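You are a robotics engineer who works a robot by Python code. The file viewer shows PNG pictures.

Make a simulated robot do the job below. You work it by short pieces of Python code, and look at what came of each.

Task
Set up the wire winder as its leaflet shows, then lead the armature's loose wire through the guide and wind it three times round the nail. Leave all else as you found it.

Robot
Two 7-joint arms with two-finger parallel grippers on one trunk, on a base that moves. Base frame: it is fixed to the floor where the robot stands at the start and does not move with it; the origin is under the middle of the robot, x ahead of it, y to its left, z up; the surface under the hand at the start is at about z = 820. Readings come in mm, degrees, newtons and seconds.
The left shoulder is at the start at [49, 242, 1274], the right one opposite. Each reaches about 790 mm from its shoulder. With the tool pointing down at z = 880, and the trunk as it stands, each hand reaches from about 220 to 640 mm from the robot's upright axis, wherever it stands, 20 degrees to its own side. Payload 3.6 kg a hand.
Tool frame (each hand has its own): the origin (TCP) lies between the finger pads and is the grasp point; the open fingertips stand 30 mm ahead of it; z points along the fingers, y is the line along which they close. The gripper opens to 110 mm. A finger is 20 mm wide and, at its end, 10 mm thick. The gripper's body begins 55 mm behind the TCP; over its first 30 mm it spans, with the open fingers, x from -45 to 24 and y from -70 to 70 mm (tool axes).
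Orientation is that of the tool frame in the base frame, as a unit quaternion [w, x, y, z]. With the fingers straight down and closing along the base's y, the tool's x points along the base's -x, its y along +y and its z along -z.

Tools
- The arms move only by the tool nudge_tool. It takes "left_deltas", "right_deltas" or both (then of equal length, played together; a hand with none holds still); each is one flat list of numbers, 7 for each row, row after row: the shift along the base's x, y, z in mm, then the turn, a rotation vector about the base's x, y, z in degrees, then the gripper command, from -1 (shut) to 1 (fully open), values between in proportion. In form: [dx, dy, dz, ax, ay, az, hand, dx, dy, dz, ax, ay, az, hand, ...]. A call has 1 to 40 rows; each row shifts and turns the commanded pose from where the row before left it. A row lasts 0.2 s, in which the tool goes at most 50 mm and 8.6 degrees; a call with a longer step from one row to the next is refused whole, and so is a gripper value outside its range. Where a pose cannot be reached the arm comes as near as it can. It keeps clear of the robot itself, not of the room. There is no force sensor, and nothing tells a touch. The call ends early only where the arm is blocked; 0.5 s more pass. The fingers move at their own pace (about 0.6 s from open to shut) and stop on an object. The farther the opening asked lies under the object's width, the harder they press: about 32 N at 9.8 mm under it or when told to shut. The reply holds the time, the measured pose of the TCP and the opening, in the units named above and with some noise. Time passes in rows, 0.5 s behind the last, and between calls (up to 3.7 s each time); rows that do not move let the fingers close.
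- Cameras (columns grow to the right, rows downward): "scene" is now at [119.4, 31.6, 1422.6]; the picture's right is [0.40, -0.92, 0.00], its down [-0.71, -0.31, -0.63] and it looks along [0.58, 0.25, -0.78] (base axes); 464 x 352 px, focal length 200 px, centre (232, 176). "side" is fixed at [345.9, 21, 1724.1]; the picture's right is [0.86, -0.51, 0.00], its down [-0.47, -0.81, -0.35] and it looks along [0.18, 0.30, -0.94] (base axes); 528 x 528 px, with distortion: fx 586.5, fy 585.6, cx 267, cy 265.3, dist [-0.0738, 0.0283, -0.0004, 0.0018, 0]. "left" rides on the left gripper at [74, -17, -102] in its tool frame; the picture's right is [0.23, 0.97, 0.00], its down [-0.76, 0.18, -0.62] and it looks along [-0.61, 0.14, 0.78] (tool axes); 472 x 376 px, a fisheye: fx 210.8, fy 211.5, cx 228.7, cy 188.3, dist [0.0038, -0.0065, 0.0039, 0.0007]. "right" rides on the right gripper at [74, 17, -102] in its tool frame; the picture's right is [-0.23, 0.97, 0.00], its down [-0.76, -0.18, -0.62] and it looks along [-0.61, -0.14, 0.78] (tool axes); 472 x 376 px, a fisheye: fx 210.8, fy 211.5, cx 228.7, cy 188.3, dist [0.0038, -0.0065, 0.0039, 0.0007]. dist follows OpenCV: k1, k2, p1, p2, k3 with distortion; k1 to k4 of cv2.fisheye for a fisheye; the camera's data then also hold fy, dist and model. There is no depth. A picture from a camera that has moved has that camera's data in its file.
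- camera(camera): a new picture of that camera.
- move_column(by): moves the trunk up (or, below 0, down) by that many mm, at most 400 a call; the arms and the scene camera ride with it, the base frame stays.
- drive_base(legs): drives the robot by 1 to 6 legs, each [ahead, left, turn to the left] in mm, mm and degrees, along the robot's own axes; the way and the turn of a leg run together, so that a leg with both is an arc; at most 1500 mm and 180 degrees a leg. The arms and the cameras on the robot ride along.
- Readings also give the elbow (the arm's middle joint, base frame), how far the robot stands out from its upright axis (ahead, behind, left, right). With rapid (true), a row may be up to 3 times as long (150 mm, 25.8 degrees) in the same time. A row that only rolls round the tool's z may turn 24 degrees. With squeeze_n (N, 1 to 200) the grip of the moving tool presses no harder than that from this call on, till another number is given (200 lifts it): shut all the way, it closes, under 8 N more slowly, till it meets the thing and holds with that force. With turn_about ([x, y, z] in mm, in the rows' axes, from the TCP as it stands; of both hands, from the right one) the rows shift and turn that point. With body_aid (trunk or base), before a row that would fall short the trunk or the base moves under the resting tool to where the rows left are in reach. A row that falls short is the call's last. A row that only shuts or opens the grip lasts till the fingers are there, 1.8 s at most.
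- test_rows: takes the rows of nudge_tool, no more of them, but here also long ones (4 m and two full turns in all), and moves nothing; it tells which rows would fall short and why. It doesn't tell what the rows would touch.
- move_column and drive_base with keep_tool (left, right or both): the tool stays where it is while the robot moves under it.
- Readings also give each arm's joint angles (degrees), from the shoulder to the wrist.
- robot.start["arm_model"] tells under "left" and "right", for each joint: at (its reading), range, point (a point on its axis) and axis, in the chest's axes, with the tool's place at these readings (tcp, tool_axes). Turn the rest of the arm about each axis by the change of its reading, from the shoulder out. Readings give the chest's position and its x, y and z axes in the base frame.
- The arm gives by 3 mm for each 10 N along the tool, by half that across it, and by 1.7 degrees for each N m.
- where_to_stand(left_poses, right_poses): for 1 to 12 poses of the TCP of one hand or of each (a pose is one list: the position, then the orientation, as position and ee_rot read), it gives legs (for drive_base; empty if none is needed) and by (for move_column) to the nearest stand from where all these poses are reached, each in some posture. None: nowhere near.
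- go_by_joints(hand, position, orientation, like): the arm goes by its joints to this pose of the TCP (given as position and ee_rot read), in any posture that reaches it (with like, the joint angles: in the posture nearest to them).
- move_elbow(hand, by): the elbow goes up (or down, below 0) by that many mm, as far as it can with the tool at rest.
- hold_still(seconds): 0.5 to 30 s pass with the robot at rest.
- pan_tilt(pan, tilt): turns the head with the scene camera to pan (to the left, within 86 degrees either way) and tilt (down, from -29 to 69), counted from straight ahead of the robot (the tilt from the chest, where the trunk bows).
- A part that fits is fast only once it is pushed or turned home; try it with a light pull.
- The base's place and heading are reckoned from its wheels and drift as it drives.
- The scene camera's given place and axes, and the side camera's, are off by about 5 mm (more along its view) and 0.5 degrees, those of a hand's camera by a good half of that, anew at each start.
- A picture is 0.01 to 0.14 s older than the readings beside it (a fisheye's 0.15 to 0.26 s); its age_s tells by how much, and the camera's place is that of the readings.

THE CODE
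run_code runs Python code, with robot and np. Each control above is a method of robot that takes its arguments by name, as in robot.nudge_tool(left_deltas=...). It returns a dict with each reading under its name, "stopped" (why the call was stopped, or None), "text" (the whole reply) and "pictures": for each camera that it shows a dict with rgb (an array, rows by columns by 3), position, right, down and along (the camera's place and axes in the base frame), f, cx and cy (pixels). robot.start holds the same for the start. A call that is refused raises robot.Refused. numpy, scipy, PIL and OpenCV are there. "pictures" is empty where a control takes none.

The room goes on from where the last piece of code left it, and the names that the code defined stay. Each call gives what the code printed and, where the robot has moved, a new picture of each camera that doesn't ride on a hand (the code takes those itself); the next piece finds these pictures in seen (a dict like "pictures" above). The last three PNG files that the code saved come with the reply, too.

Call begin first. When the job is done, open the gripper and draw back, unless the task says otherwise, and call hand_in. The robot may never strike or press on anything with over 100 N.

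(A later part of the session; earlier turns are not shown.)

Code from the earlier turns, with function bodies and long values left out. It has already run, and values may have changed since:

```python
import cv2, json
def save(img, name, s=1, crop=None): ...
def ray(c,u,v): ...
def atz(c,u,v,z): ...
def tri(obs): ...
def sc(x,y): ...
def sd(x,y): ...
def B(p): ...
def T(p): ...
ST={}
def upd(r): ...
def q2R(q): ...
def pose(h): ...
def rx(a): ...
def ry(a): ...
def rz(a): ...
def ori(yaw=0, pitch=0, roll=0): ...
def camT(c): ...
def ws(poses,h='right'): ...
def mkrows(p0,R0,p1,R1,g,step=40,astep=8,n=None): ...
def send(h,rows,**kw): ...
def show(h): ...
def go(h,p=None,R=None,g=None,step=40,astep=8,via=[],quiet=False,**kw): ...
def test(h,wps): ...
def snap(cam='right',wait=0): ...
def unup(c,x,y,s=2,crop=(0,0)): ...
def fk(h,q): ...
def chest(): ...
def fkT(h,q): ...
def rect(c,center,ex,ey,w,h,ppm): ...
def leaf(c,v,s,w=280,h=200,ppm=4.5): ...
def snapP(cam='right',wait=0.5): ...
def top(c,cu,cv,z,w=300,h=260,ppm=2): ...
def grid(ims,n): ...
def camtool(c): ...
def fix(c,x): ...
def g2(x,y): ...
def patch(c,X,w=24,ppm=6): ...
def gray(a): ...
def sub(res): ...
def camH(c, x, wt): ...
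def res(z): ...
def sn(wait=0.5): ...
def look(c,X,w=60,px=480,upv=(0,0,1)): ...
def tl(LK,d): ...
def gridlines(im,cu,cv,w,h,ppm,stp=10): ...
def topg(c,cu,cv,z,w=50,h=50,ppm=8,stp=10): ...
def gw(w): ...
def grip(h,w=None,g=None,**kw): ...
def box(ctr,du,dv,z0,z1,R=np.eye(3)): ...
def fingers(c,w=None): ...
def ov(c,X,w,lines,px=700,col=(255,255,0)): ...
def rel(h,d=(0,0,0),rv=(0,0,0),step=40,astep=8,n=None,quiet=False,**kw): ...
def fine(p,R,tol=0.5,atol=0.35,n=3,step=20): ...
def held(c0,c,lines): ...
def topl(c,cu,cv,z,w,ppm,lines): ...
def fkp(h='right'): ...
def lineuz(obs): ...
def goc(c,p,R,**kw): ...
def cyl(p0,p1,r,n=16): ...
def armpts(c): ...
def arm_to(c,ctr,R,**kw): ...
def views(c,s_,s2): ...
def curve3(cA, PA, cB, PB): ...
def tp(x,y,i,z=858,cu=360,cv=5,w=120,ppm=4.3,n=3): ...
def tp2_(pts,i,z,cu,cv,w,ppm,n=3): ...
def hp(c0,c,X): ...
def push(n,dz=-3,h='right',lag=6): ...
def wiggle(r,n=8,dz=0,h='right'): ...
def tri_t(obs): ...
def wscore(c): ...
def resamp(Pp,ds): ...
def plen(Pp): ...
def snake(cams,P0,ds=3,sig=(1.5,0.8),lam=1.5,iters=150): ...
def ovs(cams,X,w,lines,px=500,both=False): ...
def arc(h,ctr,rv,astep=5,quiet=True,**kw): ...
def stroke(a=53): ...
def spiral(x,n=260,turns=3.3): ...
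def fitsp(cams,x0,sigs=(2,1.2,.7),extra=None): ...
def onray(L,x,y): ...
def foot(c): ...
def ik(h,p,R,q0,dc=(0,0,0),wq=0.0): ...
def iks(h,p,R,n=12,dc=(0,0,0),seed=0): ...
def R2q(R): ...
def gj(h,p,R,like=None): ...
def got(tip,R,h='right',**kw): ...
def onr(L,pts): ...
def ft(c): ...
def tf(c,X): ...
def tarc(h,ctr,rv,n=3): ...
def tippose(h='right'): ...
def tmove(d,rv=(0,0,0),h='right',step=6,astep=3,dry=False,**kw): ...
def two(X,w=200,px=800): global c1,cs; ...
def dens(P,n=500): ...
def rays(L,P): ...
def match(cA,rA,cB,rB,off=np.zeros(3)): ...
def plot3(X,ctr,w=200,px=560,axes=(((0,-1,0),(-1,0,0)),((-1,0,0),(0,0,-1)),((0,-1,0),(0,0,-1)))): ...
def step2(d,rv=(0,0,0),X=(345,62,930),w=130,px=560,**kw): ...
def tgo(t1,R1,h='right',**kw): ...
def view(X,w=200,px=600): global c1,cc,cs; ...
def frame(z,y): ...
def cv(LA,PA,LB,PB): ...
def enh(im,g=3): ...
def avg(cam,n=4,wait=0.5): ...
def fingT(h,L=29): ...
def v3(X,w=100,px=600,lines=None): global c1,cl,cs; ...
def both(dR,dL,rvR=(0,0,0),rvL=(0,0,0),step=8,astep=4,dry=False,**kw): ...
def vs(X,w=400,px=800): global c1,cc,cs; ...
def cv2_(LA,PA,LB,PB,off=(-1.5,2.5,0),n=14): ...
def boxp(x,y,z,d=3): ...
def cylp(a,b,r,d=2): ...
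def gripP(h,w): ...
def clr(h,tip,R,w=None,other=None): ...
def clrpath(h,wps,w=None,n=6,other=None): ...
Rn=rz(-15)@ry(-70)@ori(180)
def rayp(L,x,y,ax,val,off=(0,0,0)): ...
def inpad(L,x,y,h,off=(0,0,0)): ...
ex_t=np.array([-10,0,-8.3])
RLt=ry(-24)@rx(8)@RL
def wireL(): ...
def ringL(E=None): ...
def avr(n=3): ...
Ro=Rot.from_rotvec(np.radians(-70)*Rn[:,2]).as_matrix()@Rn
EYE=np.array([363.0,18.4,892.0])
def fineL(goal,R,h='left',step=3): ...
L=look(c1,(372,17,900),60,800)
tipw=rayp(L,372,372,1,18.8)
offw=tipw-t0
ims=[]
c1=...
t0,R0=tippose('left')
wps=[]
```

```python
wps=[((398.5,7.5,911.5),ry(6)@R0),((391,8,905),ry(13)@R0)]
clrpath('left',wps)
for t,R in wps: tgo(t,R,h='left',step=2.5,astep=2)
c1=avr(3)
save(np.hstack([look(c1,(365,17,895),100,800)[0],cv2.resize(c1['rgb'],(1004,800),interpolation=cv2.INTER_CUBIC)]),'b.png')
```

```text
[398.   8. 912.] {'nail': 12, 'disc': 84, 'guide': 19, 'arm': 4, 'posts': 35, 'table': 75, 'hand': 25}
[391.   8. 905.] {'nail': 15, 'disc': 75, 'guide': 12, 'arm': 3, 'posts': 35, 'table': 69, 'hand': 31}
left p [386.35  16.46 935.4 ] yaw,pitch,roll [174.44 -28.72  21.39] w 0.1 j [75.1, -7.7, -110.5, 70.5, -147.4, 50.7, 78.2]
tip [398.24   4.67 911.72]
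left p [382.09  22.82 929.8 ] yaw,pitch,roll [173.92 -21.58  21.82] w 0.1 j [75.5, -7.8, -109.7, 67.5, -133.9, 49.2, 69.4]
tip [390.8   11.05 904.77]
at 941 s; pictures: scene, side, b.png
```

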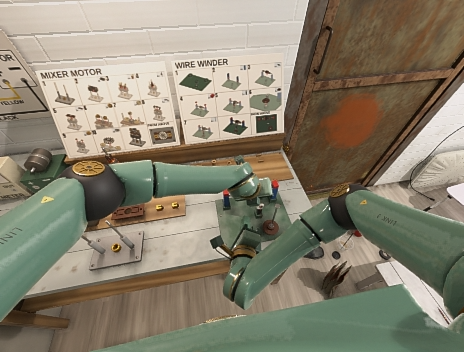

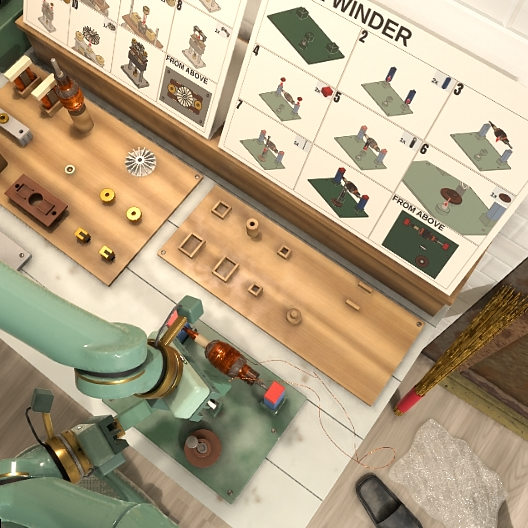

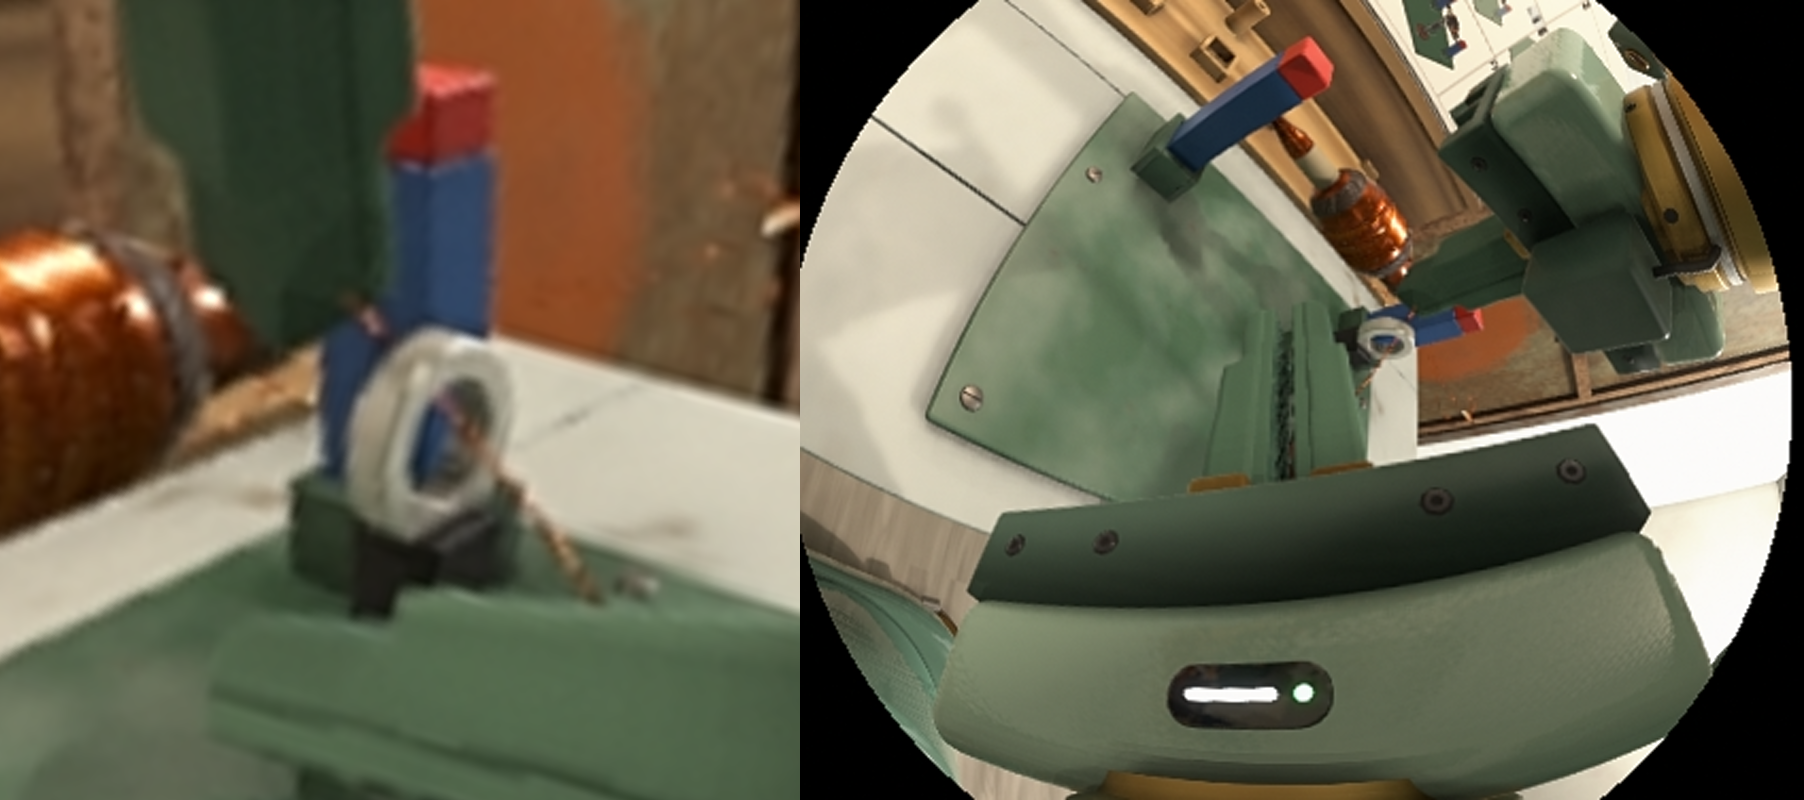

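```python
cB=c1
wps=[((305,68,895),Ro),((300,62,892),Rn)]
clrpath('right',wps)
tgo(*wps[0],step=8); cB2=avr(3)
tgo(*wps[1],step=8,astep=5); c1=avr(3)
save(np.hstack([look(c,(345,20,885),80,640)[0] for c in (cB,cB2,c1)]),'b.png')
cs=snap('side'); save(look(cs,(440,-80,900),340,900)[0],'a.png')
```

```text
[305.  68. 895.] {'nail': 61, 'disc': 59, 'guide': 46, 'arm': 73, 'posts': 83, 'table': 31, 'hand': 37}
[300.  62. 892.] {'nail': 57, 'disc': 51, 'guide': 60, 'arm': 93, 'posts': 104, 'table': 47, 'hand': 46}
right p [277.34  74.99 905.9 ] yaw,pitch,roll [-111.89  -18.98   69.08] w 4.0 j [51.9, 17.2, -121.1, 105.5, 40.4, -148.9, -63.9]
tip [303.73  68.02 896.11]
right p [274.05  69.   901.  ] yaw,pitch,roll [165.46 -69.66   0.37] w 4.0 j [39.2, 23.3, -106.6, 105.8, 16.5, -135.3, -16.6]
tip [300.32  61.99 890.92]
at 946 s; pictures: scene, side, b.png, a.png
```

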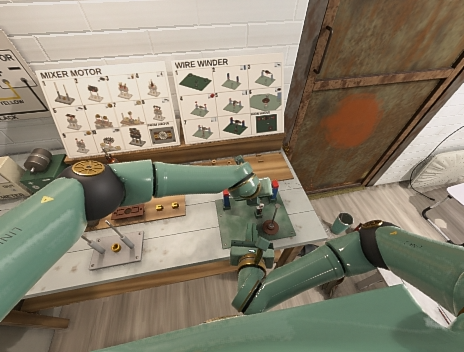

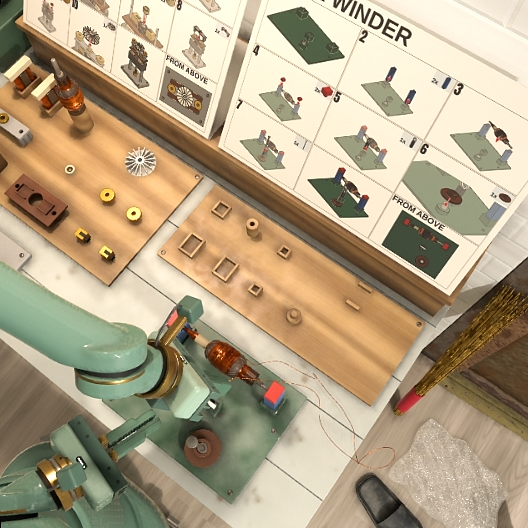

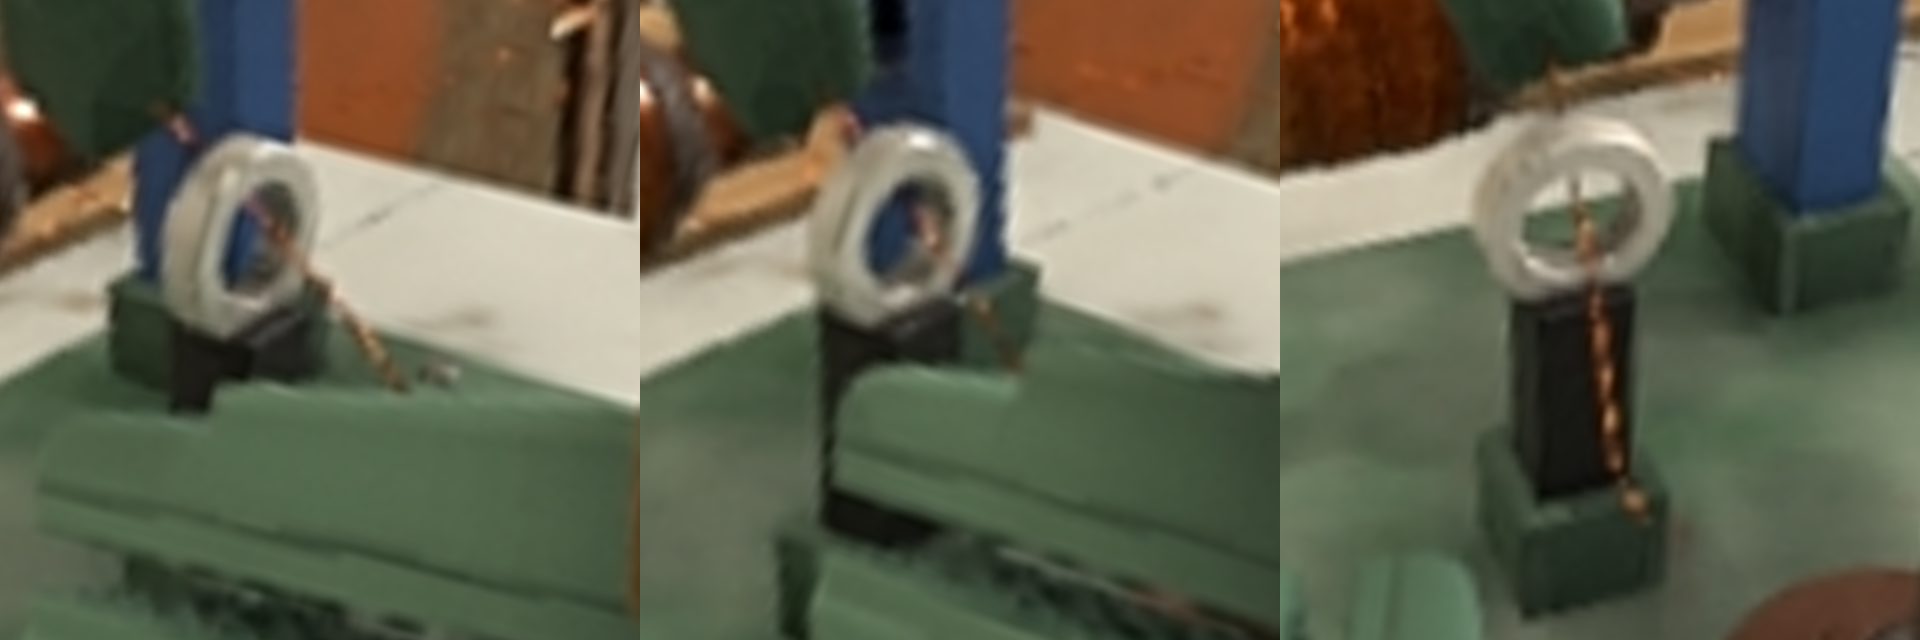

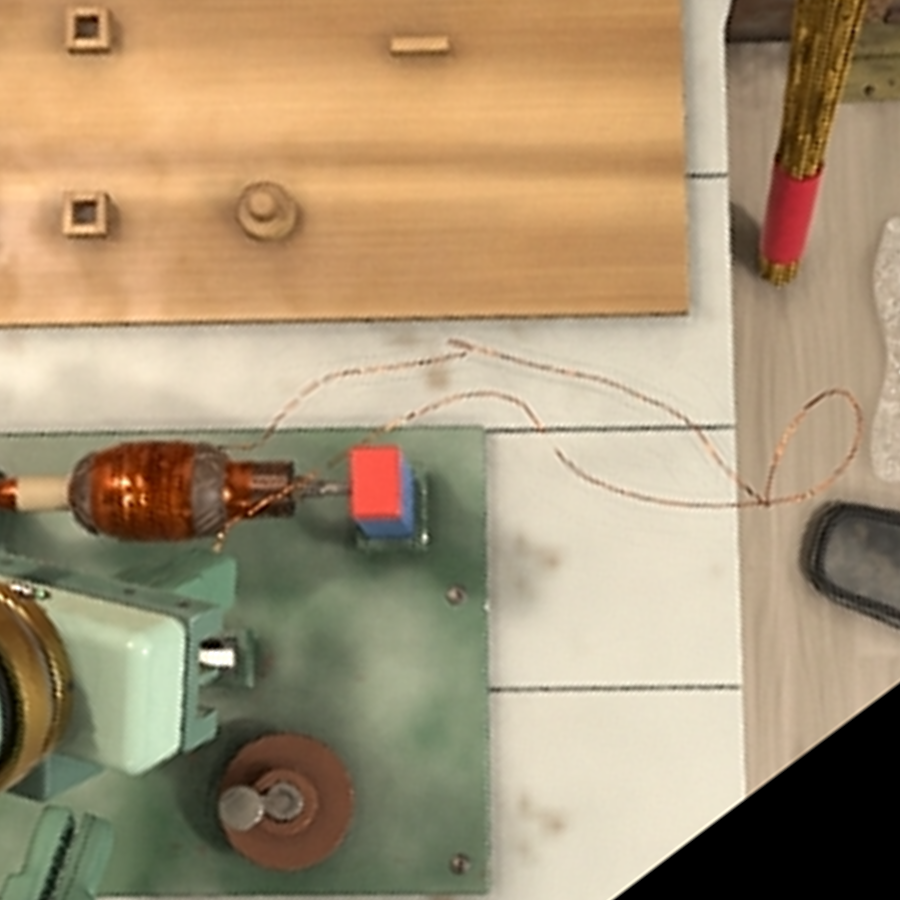

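```python
LK=[look(c,(345,20,885),80,640) for c in (cB,cB2,c1)]
W=cv2_(LK[0],[(255,205),(300,255),(345,310),(380,355),(405,388)],LK[2],[(295,170),(305,240),(318,320),(328,400),(338,470),(345,498),(364,520)],off=(0,0,0),n=6); print(W)
dW=W[-1]-W[0]; dW/=np.linalg.norm(dW); print(dW)
print([rayp(LK[2],364,520,0,u) for u in (322,325,328,331)])
for yaw,pit in [(-15,70),(-20,65),(-25,60),(-20,55)]:
    R=rz(yaw)@ry(-pit)@ori(180); P=W[0]+dW*27; tip=P+9*R[:,2]
    print(yaw,pit,(W-tip)@R); clrpath('right',[(tip-35*R[:,2],R),(tip,R)],w=16)
```

```text
[[355.85  19.   897.51]
 [349.86  20.22 894.62]
 [344.42  21.17 891.47]
 [339.22  22.13 888.28]
 [334.1   23.25 885.17]
 [329.19  24.31 882.04]]
[-0.85  0.17 -0.49]
[array([322.  ,  22.78, 872.46]), array([325.  ,  21.55, 869.18]), array([328.  ,  20.31, 865.91]), array([331.  ,  19.08, 862.63])]
-15 70 [[ 20.56  -1.53   8.44]
 [ 15.75  -1.16   3.69]
 [ 10.92  -0.67  -0.4 ]
 [  6.11  -0.25  -4.26]
 [  1.4   -0.01  -8.12]
 [ -3.25   0.24 -11.76]]
[309.  30. 893.] {'nail': 18, 'disc': 29, 'guide': 45, 'arm': 85, 'posts': 104, 'table': 53, 'hand': 51}
[341.  21. 881.] {'nail': 12, 'disc': 21, 'guide': 10, 'arm': 53, 'posts': 79, 'table': 41, 'hand': 33}
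-20 65 [[ 21.91  -3.57   6.38]
 [ 16.73  -2.67   2.12]
 [ 11.58  -1.69  -1.47]
 [  6.48  -0.82  -4.85]
 [  1.47  -0.12  -8.25]
 [ -3.47   0.56 -11.43]]
[311.  32. 895.] {'nail': 20, 'disc': 33, 'guide': 42, 'arm': 82, 'posts': 103, 'table': 54, 'hand': 43}
[340.  21. 880.] {'nail': 13, 'disc': 22, 'guide': 9, 'arm': 52, 'posts': 80, 'table': 43, 'hand': 19}
-25 60 [[ 22.96  -5.57   4.06]
 [ 17.49  -4.15   0.36]
 [ 12.1   -2.71  -2.68]
 [  6.77  -1.39  -5.52]
 [  1.52  -0.24  -8.39]
 [ -3.63   0.88 -11.07]]
[312.  33. 897.] {'nail': 21, 'disc': 36, 'guide': 39, 'arm': 79, 'posts': 102, 'table': 54, 'hand': 27}
[340.  20. 880.] {'nail': 14, 'disc': 20, 'guide': 7, 'arm': 50, 'posts': 81, 'table': 42, 'hand': 8}
-20 55 [[ 24.24  -3.57   2.34]
 [ 18.41  -2.67  -0.96]
 [ 12.71  -1.69  -3.6 ]
 [  7.1   -0.82  -6.04]
 [  1.58  -0.12  -8.51]
 [ -3.83   0.56 -10.79]]
[313.  31. 899.] {'nail': 19, 'disc': 37, 'guide': 39, 'arm': 79, 'posts': 102, 'table': 54, 'hand': 21}
[340.  21. 879.] {'nail': 13, 'disc': 20, 'guide': 7, 'arm': 51, 'posts': 79, 'table': 42, 'hand': 5}
at 946 s; pictures: none, as the robot has not moved
```

```python
Rr=rz(-17)@ry(-70)@ori(180); tipR=np.array([340.5,21.5,880.])
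grip('right',14)
wps=[(tipR-42*Rr[:,2],Rr),(tipR,Rr)]
clrpath('right',wps); test('right',[(np.array(t)-29*R[:,2],R) for t,R in wps])
fineL(tipR-42*Rr[:,2],Rr,h='right',step=6)
c1=avr(2); ims=[look(c1,(335,22,885),80,640)[0]]
fineL(tipR-20*Rr[:,2],Rr,h='right',step=4)
c1=avr(2); ims.append(look(c1,(335,22,885),80,640)[0])
save(np.hstack(ims),'b.png')
```

```text
width 14.1
[303.  33. 894.] {'nail': 23, 'disc': 33, 'guide': 51, 'arm': 92, 'posts': 105, 'table': 53, 'hand': 53}
[340.  22. 880.] {'nail': 14, 'disc': 20, 'guide': 10, 'arm': 53, 'posts': 80, 'table': 40, 'hand': 32}
every row is in reach
right p [275.94  40.84 903.4 ] yaw,pitch,roll [163.12 -70.43   0.18] w 14.1 j [39.7, 27.1, -106.7, 108.0, 16.9, -136.4, -14.2]
tip [302.06  32.82 893.69]
right p [296.29  34.53 899.2 ] yaw,pitch,roll [161.92 -69.88  -1.11] w 14.1 j [42.8, 27.4, -107.7, 105.7, 16.9, -131.1, -15.1]
tip [322.34  26.61 889.23]
right p [296.48  33.69 896.  ] yaw,pitch,roll [162.01 -69.95  -1.18] w 14.1 j [42.8, 27.2, -107.9, 105.1, 16.7, -130.7, -15.0]
tip [322.57  25.85 886.06]
at 951 s; pictures: scene, side, b.png
```

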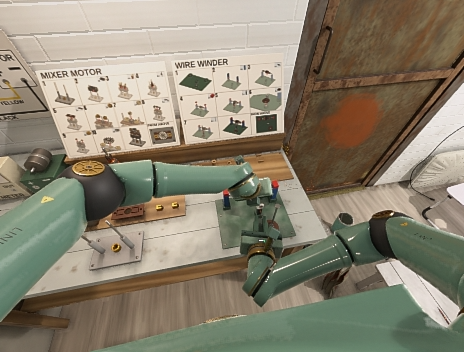

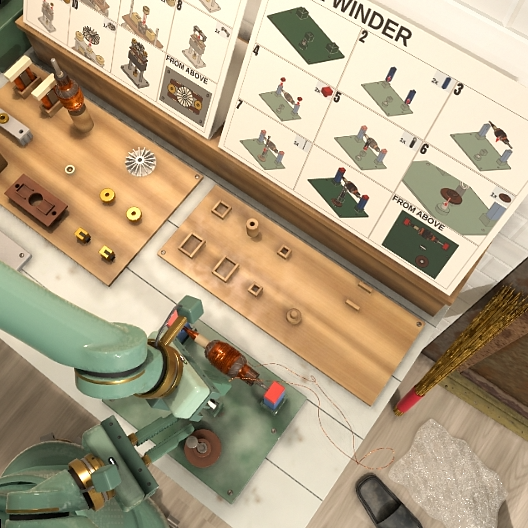

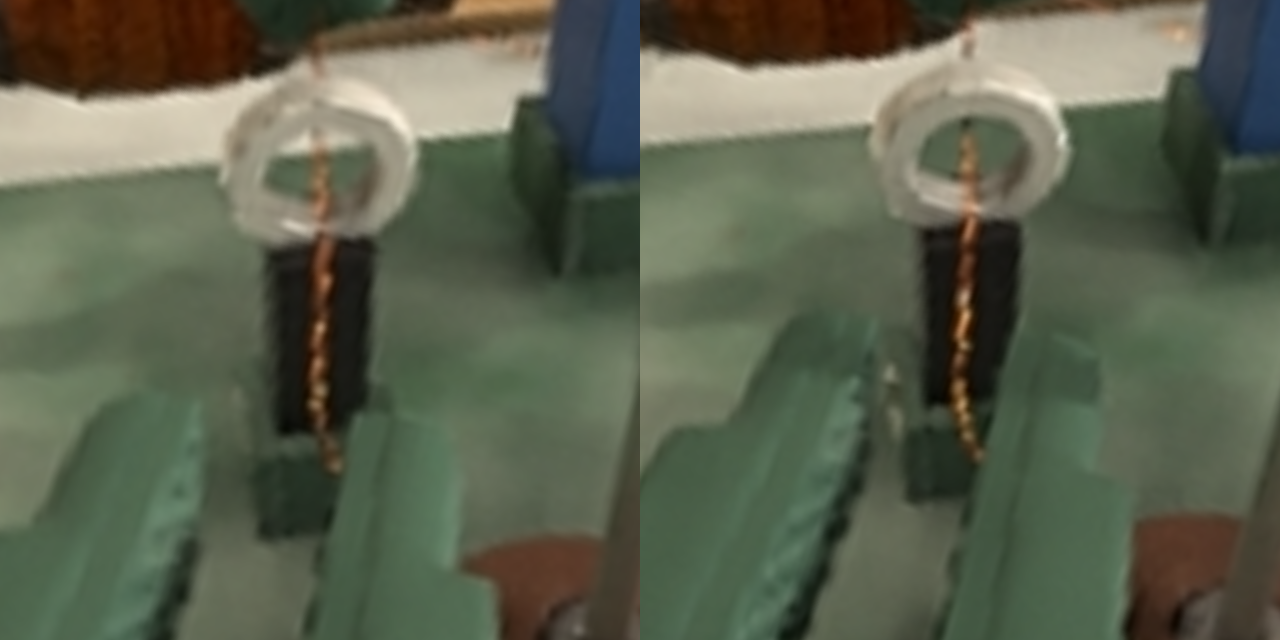

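```python
fineL(tipR+[0,-1,0],Rr,h='right',step=4)
c1=avr(2); ims=[look(c1,(340,21,885),70,640)[0]]
grip('right',g=-1,squeeze_n=200); upd(robot.hold_still(seconds=0.6))
c1=avr(2); ims.append(look(c1,(340,21,885),70,640)[0])
save(np.hstack(ims),'b.png')
```

```text
right p [314.86  29.4  889.7 ] yaw,pitch,roll [163.25 -70.01   0.39] w 14.1 j [45.1, 26.8, -108.9, 102.1, 16.6, -126.5, -16.1]
tip [340.9   21.36 879.79]
width 0.1
at 955 s; pictures: scene, side, b.png
```

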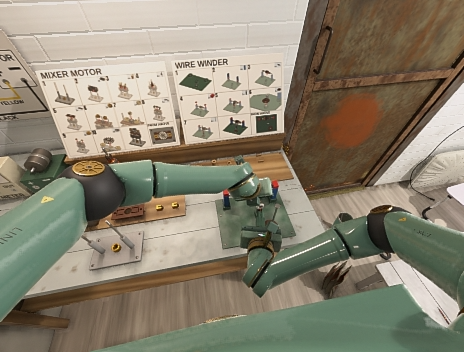

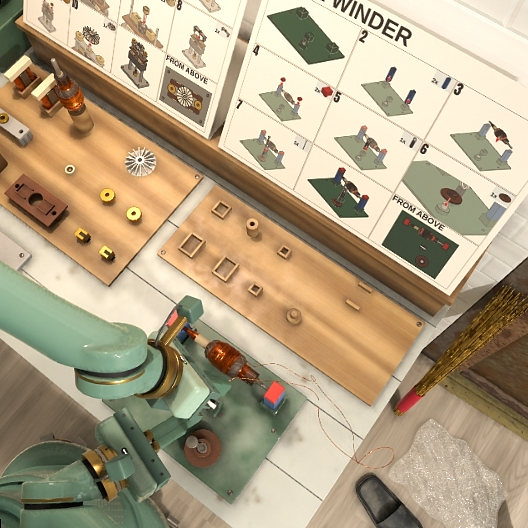

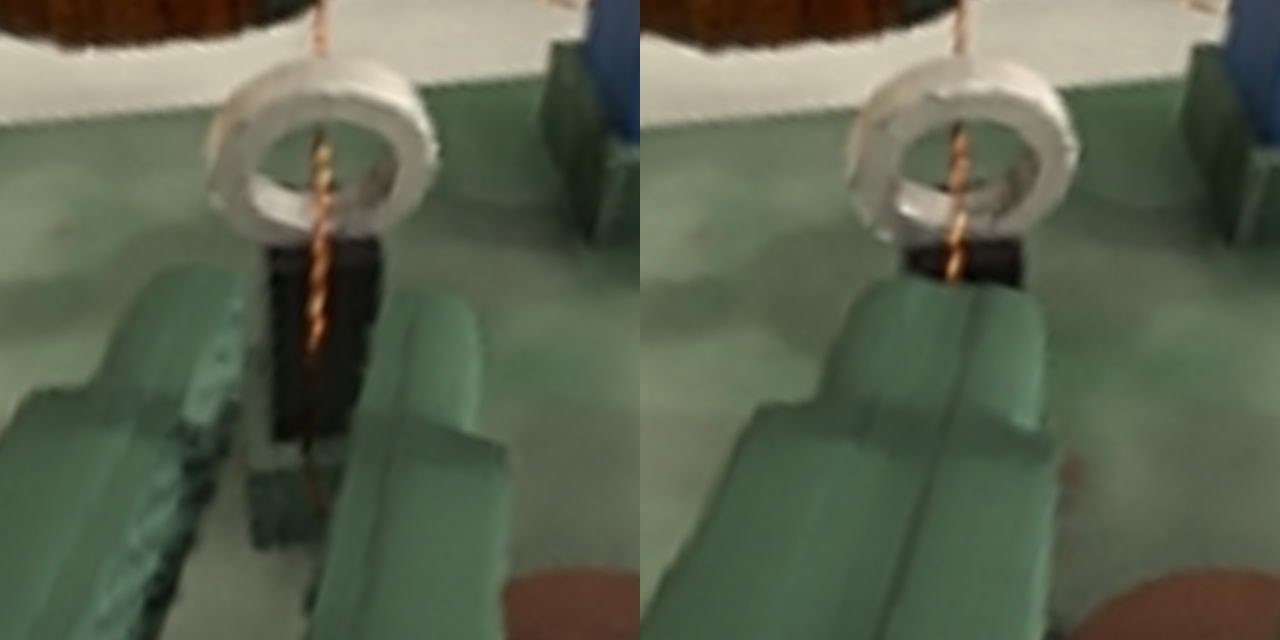

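```python
t0,R0=tippose('left')
wps=[(t0+[-2,6,16],R0),(t0+[8,20,50],R0),(t0+[20,70,120],R0)]
clrpath('left',wps,w=6)
grip('left',6)
tgo(*wps[0],h='left',step=3)
ims=[look(avr(2),(385,15,905),90,640)[0]]
tgo(*wps[1],h='left',step=5)
ims.append(look(snap('side',0.5),(400,10,905),160,640)[0])
save(np.hstack(ims),'b.png')
```

```text
[389.  17. 921.] {'nail': 18, 'disc': 77, 'guide': 12, 'arm': 4, 'posts': 39, 'table': 70, 'hand': 33}
[399.  31. 955.] {'nail': 36, 'disc': 93, 'guide': 21, 'arm': 18, 'posts': 47, 'table': 89, 'hand': 39}
[ 411.   81. 1025.] {'nail': 76, 'disc': 135, 'guide': 63, 'arm': 51, 'posts': 68, 'table': 129, 'hand': 62}
width 6.2
left p [380.56  27.92 945.3 ] yaw,pitch,roll [173.92 -21.58  21.82] w 6.2 j [77.6, -5.9, -109.2, 71.7, -134.4, 51.0, 70.6]
tip [389.26  16.15 920.27]
left p [387.93  42.28 980.2 ] yaw,pitch,roll [173.92 -21.58  21.82] w 6.2 j [82.0, -2.1, -107.5, 77.3, -132.1, 53.6, 69.1]
tip [396.63  30.51 955.17]
at 960 s; pictures: scene, side, b.png
```

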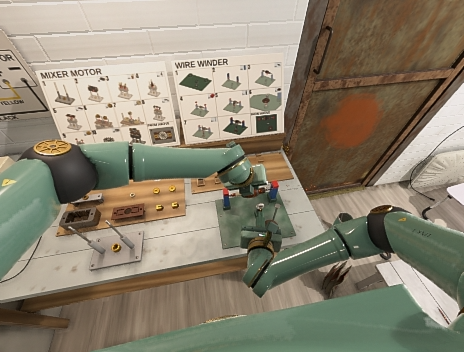

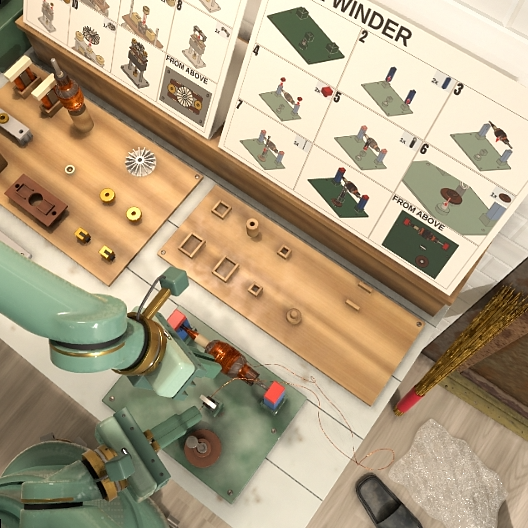

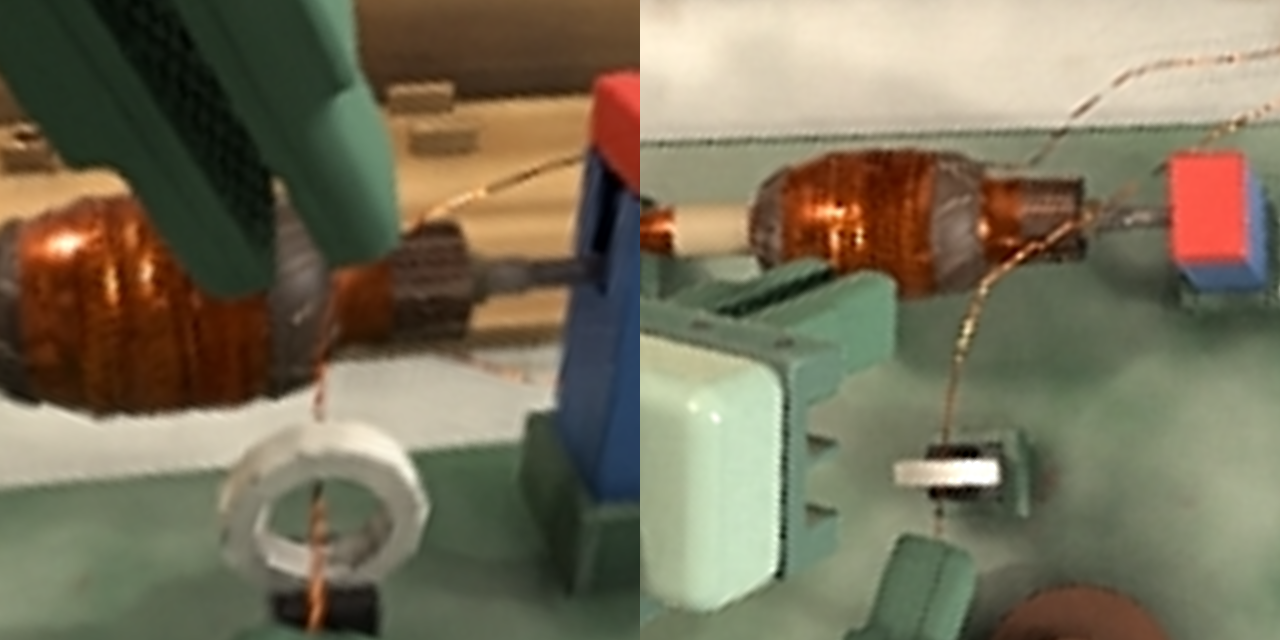

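```python
t0,R0=tippose('left')
Rl=frame((0.05,-0.55,-0.83),(0,-0.83,0.55)); Rl=Rl if Rl[0,0]>0 else frame(Rl[:,2],-Rl[:,1]); print(Rl)
wps=[(t0+[10,60,70],R0),((350,215,1000),Rl)]
clrpath('left',wps); test('left',[(np.array(t)-29*R[:,2],R) for t,R in wps])
wpsR=[((320,30,886),Rr),((302,48,902),rz(-22)@ry(-55)@ori(180)),((290,62,922),rz(-28)@ry(-25)@ori(180)),((285,66,925),rz(-30)@ry(0)@ori(180))]
clrpath('right',wpsR,other=((350,215,1000),Rl,6)); test('right',[(np.array(t)-29*R[:,2],R) for t,R in wpsR])
```

```text
[[ 1.   -0.    0.05]
 [ 0.03 -0.83 -0.55]
 [ 0.04  0.55 -0.83]]
[ 407.   90. 1025.] {'nail': 75, 'disc': 134, 'guide': 63, 'arm': 52, 'posts': 67, 'table': 129, 'hand': 59}
[ 350.  215. 1000.] {'nail': 135, 'disc': 206, 'guide': 140, 'arm': 113, 'posts': 89, 'table': 170, 'hand': 112}
every row is in reach
[320.  30. 886.] {'nail': 22, 'disc': 24, 'guide': 14, 'arm': 59, 'posts': 86, 'table': 42, 'hand': 124}
[302.  48. 902.] {'nail': 29, 'disc': 32, 'guide': 37, 'arm': 79, 'posts': 108, 'table': 51, 'hand': 98}
[290.  62. 922.] {'nail': 45, 'disc': 59, 'guide': 57, 'arm': 94, 'posts': 111, 'table': 69, 'hand': 76}
[285.  66. 925.] {'nail': 38, 'disc': 84, 'guide': 73, 'arm': 105, 'posts': 107, 'table': 90, 'hand': 74}
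right hand would fall short: row 4 (row 4: the arm would meet the other arm; short by 4.0 mm and 11.0 degrees; the last pose is in reach with the trunk moved by -150.0 mm; with body_aid the robot looks for a place from which the rows are in reach)
at 960 s; pictures: scene, side
```

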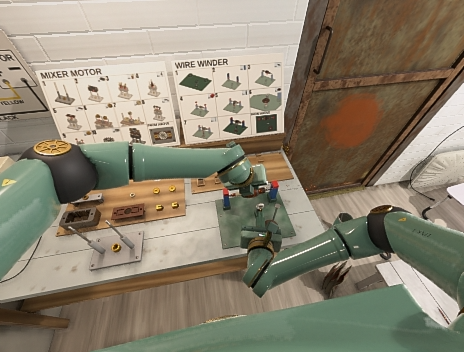

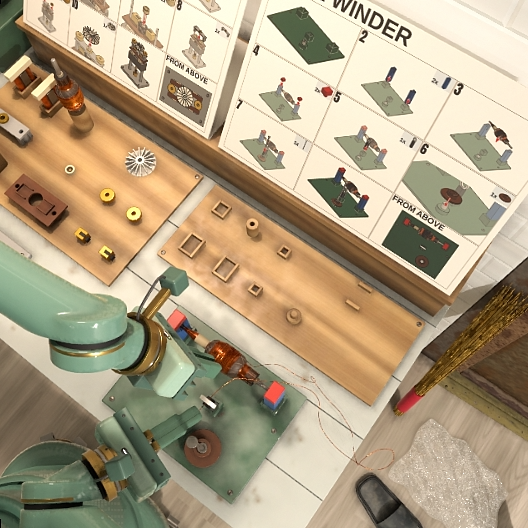

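```python
for t,R in wps: tgo(t,R,h='left',step=12,astep=4)
test('right',[(np.array(t)-29*R[:,2],R) for t,R in wpsR])
tgo(*wpsR[0],step=3)
ims=[look(avr(2),(350,20,890),110,640)[0]]
tgo(*wpsR[1],step=3,astep=2)
ims.append(look(avr(2),(350,20,890),110,640)[0]); ims.append(look(avg('left',3,0),(330,30,895),200,640)[0])
save(np.hstack(ims),'b.png')
cs=snap('side'); save(look(cs,(400,-60,900),360,900)[0],'a.png')
```

```text
left p [ 398.18  104.06 1049.8 ] yaw,pitch,roll [173.92 -21.58  21.82] w 6.2 j [91.3, 10.0, -105.3, 91.9, -127.0, 57.3, 66.4]
tip [ 406.88   92.29 1024.77]
left p [ 348.75  229.91 1025.6 ] yaw,pitch,roll [-177.97   -2.69   33.45] w 6.2 j [83.2, 37.1, -101.4, 106.7, -106.8, 50.4, 55.0]
tip [ 350.45  213.98 1001.43]
every row is in reach
right p [294.05  35.15 894.8 ] yaw,pitch,roll [163.81 -70.27   0.38] w 0.1 j [42.1, 26.9, -107.9, 104.4, 15.5, -130.4, -15.6]
tip [320.21  27.35 885.01]
right p [281.12  57.22 920.7 ] yaw,pitch,roll [157.88 -54.87   0.02] w 0.1 j [38.8, 26.3, -94.4, 114.6, 34.0, -137.3, -20.4]
tip [303.09  48.28 904.01]
at 970 s; pictures: scene, side, b.png, a.png
```

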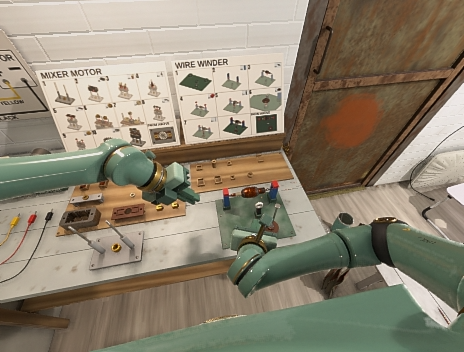

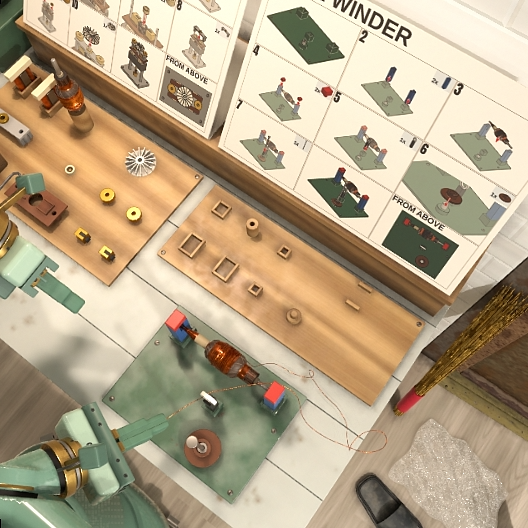

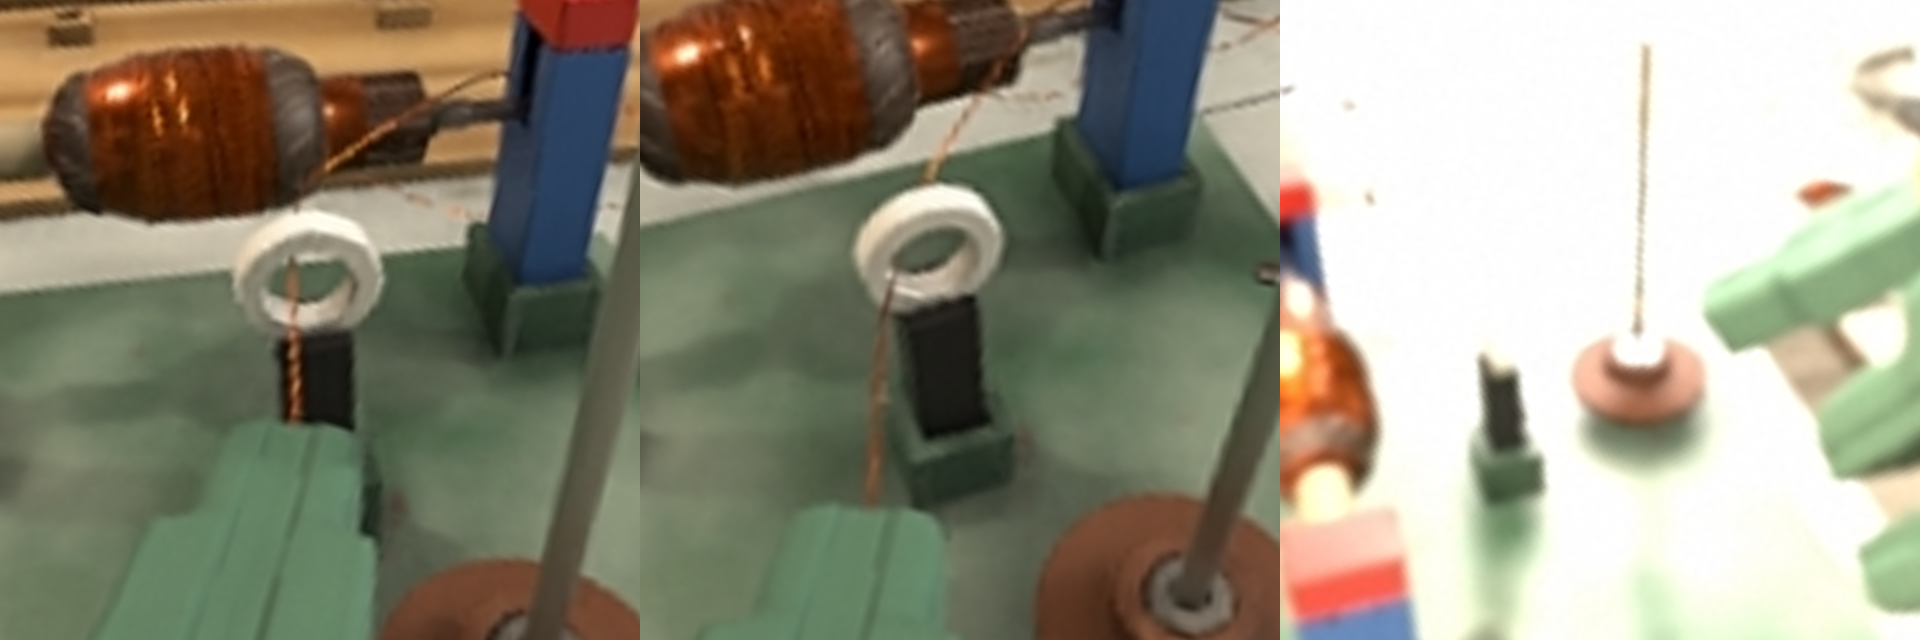

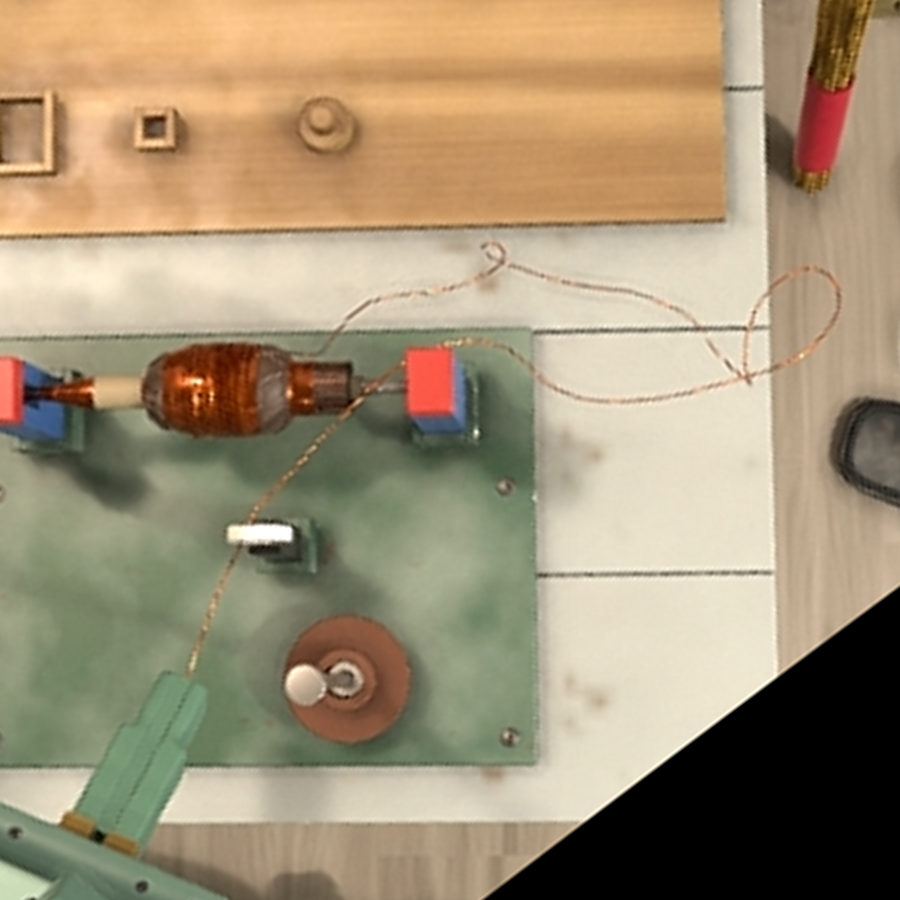

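```python
tgo(*wpsR[2],step=3,astep=3)
tgo(*wpsR[3],step=3,astep=3)
c1=avr(3); cs=snap('side')
save(np.hstack([look(c1,(315,45,910),120,800)[0],look(cs,(400,-60,900),400,800)[0]]),'b.png')
```

```text
right p [278.5   67.99 949.4 ] yaw,pitch,roll [151.66 -25.09  -0.15] w 0.1 j [37.3, 26.0, -71.1, 120.2, 70.9, -141.0, -25.1]
tip [289.36  62.22 923.14]
right p [285.26  66.   952.2 ] yaw,pitch,roll [150.45   0.11   0.01] w 0.1 j [40.4, 28.3, -59.9, 112.2, 94.9, -131.1, -37.0]
tip [285.21  66.02 923.2 ]
at 975 s; pictures: scene, side, b.png
```

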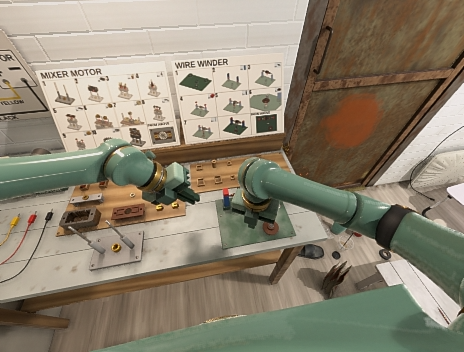

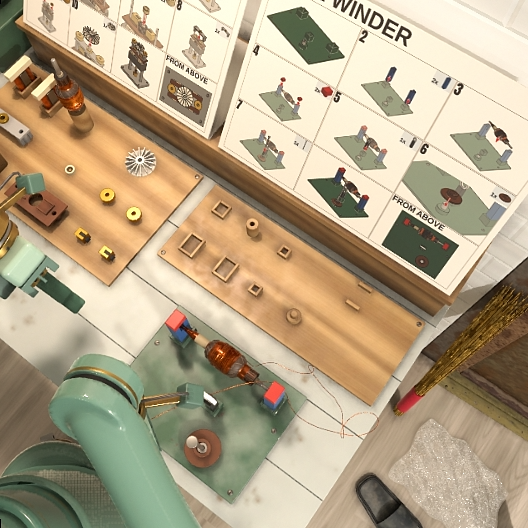

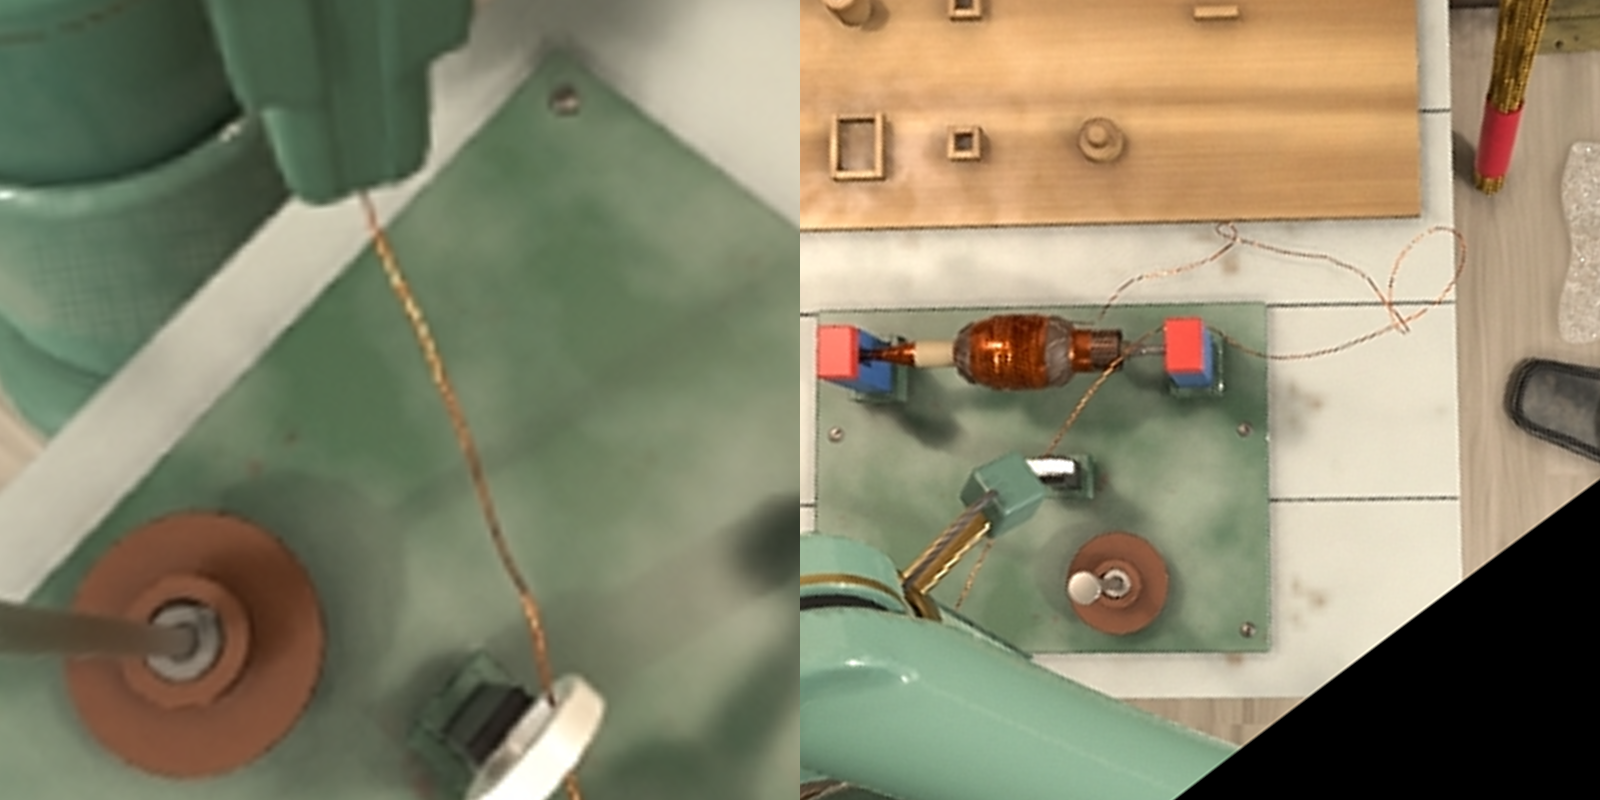

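```python
t0,R0=tippose('right'); piv=t0-8*R0[:,2]
Rm=rz(-28)@ry(-28)@ori(180); Re=rz(-26)@ry(-55)@ori(180)
wps=[(piv+8*Rm[:,2],Rm),(piv+8*Re[:,2],Re)]
clrpath('right',wps); test('right',[(np.array(t)-29*R[:,2],R) for t,R in wps])
grip('right',g=-1,squeeze_n=1.2); upd(robot.hold_still(seconds=1.0)); print(ST['right_grip_width'])
ims=[]
tgo(*wps[0],step=3,astep=3); c1=avr(2); ims.append(look(c1,tippose()[0]+[12,-5,-5],70,600)[0])
save(np.hstack(ims+[look(snap('side'),(300,55,915),120,600)[0]]),'b.png')
```

```text
[288.  64. 924.] {'nail': 42, 'disc': 85, 'guide': 75, 'arm': 107, 'posts': 111, 'table': 91, 'hand': 74}
[291.  63. 927.] {'nail': 60, 'disc': 85, 'guide': 76, 'arm': 107, 'posts': 114, 'table': 90, 'hand': 74}
every row is in reach
width 0.1
0.1
right p [276.99  70.58 947.9 ] yaw,pitch,roll [151.38 -27.67  -0.23] w 0.1 j [38.6, 25.6, -74.0, 120.6, 70.3, -143.0, -21.3]
tip [288.87  64.23 922.22]
Traceback (most recent call last):
  File "code233", line 7, in <module>
    tgo(*wps[0],step=3,astep=3); c1=avr(2); ims.append(look(c1,tippose()[0]+[12,-5,-5],70,600)[0])
                                    ~~~^^^
  File "code216", line 7, in avr
    c=sn(); c['rgb']=np.mean([c['rgb']]+[snap('right')['rgb'] for i in range(n-1)],0).astype(np.uint8); return c
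  File "code17", line 10, in sn
    c=camH(c,CAL['right'],.5)
  File "code16", line 18, in camH
    c2=dict(c); p,M=c.get('raw',(np.array(c['position']),Rm(c)))
                                                         ~~^^^
TypeError: 'numpy.ndarray' object is not callable
at 980 s; pictures: scene, side
```

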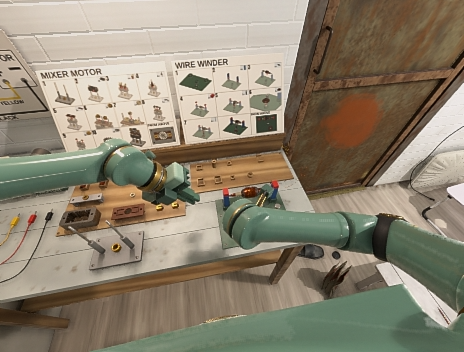

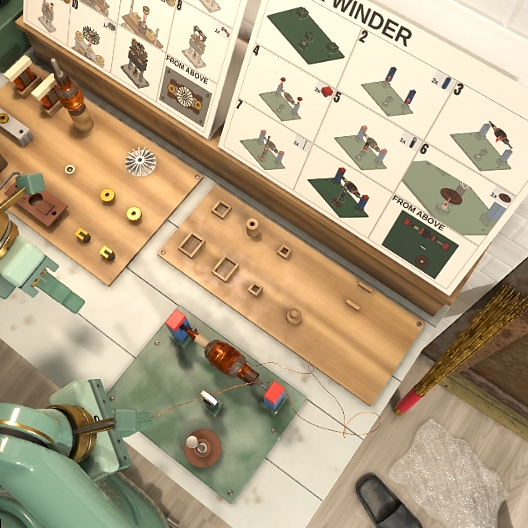

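```python
import linecache,re,types
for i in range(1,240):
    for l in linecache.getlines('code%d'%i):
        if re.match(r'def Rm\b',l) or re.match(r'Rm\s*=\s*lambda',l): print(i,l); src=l
Rm_=Rm
exec(src)
defs=set()
for i in range(1,240):
    for l in linecache.getlines('code%d'%i):
        m=re.match(r'def (\w+)\(',l)
        if m: defs.add(m.group(1))
print('clobbered',[n for n in defs if not callable(globals().get(n))])
c1=avr(2)
save(np.hstack([look(c1,tippose()[0]+[12,-5,-5],70,700)[0],look(snap('side'),(300,55,915),120,700)[0]]),'b.png')
```

```text
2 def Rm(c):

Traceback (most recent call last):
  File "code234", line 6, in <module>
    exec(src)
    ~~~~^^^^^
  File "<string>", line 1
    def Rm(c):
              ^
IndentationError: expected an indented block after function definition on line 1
at 980 s; pictures: none, as the robot has not moved
```

```python
import ast
txt=''.join(linecache.getlines('code2'))
for nd in ast.parse(txt).body:
    if isinstance(nd,ast.FunctionDef) and nd.name=='Rm':
        src=ast.get_source_segment(txt,nd); print(src); exec(src)
defs=set()
for i in range(1,240):
    for l in linecache.getlines('code%d'%i):
        m=re.match(r'def (\w+)\(',l)
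        if m: defs.add(m.group(1))
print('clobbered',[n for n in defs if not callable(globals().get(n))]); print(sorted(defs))
c1=avr(2)
save(np.hstack([look(c1,tippose()[0]+[12,-5,-5],70,700)[0],look(snap('side'),(300,55,915),120,700)[0]]),'b.png')
```

```text
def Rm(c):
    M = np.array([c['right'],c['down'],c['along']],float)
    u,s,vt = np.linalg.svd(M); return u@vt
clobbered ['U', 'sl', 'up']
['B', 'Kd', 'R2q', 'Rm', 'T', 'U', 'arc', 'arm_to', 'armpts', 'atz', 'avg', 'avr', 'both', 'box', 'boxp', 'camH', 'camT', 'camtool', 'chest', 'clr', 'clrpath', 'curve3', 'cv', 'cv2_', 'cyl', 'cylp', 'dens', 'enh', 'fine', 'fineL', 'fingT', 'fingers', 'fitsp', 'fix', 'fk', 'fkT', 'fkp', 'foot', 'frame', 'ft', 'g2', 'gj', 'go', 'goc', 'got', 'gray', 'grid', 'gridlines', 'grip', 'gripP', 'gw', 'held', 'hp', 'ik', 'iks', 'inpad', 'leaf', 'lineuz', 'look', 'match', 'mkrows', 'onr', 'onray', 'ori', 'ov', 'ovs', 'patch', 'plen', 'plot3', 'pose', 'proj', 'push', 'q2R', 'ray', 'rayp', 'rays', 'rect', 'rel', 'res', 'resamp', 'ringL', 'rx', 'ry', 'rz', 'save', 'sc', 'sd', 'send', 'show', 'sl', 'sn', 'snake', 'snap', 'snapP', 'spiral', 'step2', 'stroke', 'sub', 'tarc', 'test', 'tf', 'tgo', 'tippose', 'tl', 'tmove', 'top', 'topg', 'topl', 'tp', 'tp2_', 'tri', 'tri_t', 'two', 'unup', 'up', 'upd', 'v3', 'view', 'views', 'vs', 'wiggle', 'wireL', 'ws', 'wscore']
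at 980 s; pictures: scene, side, b.png
```

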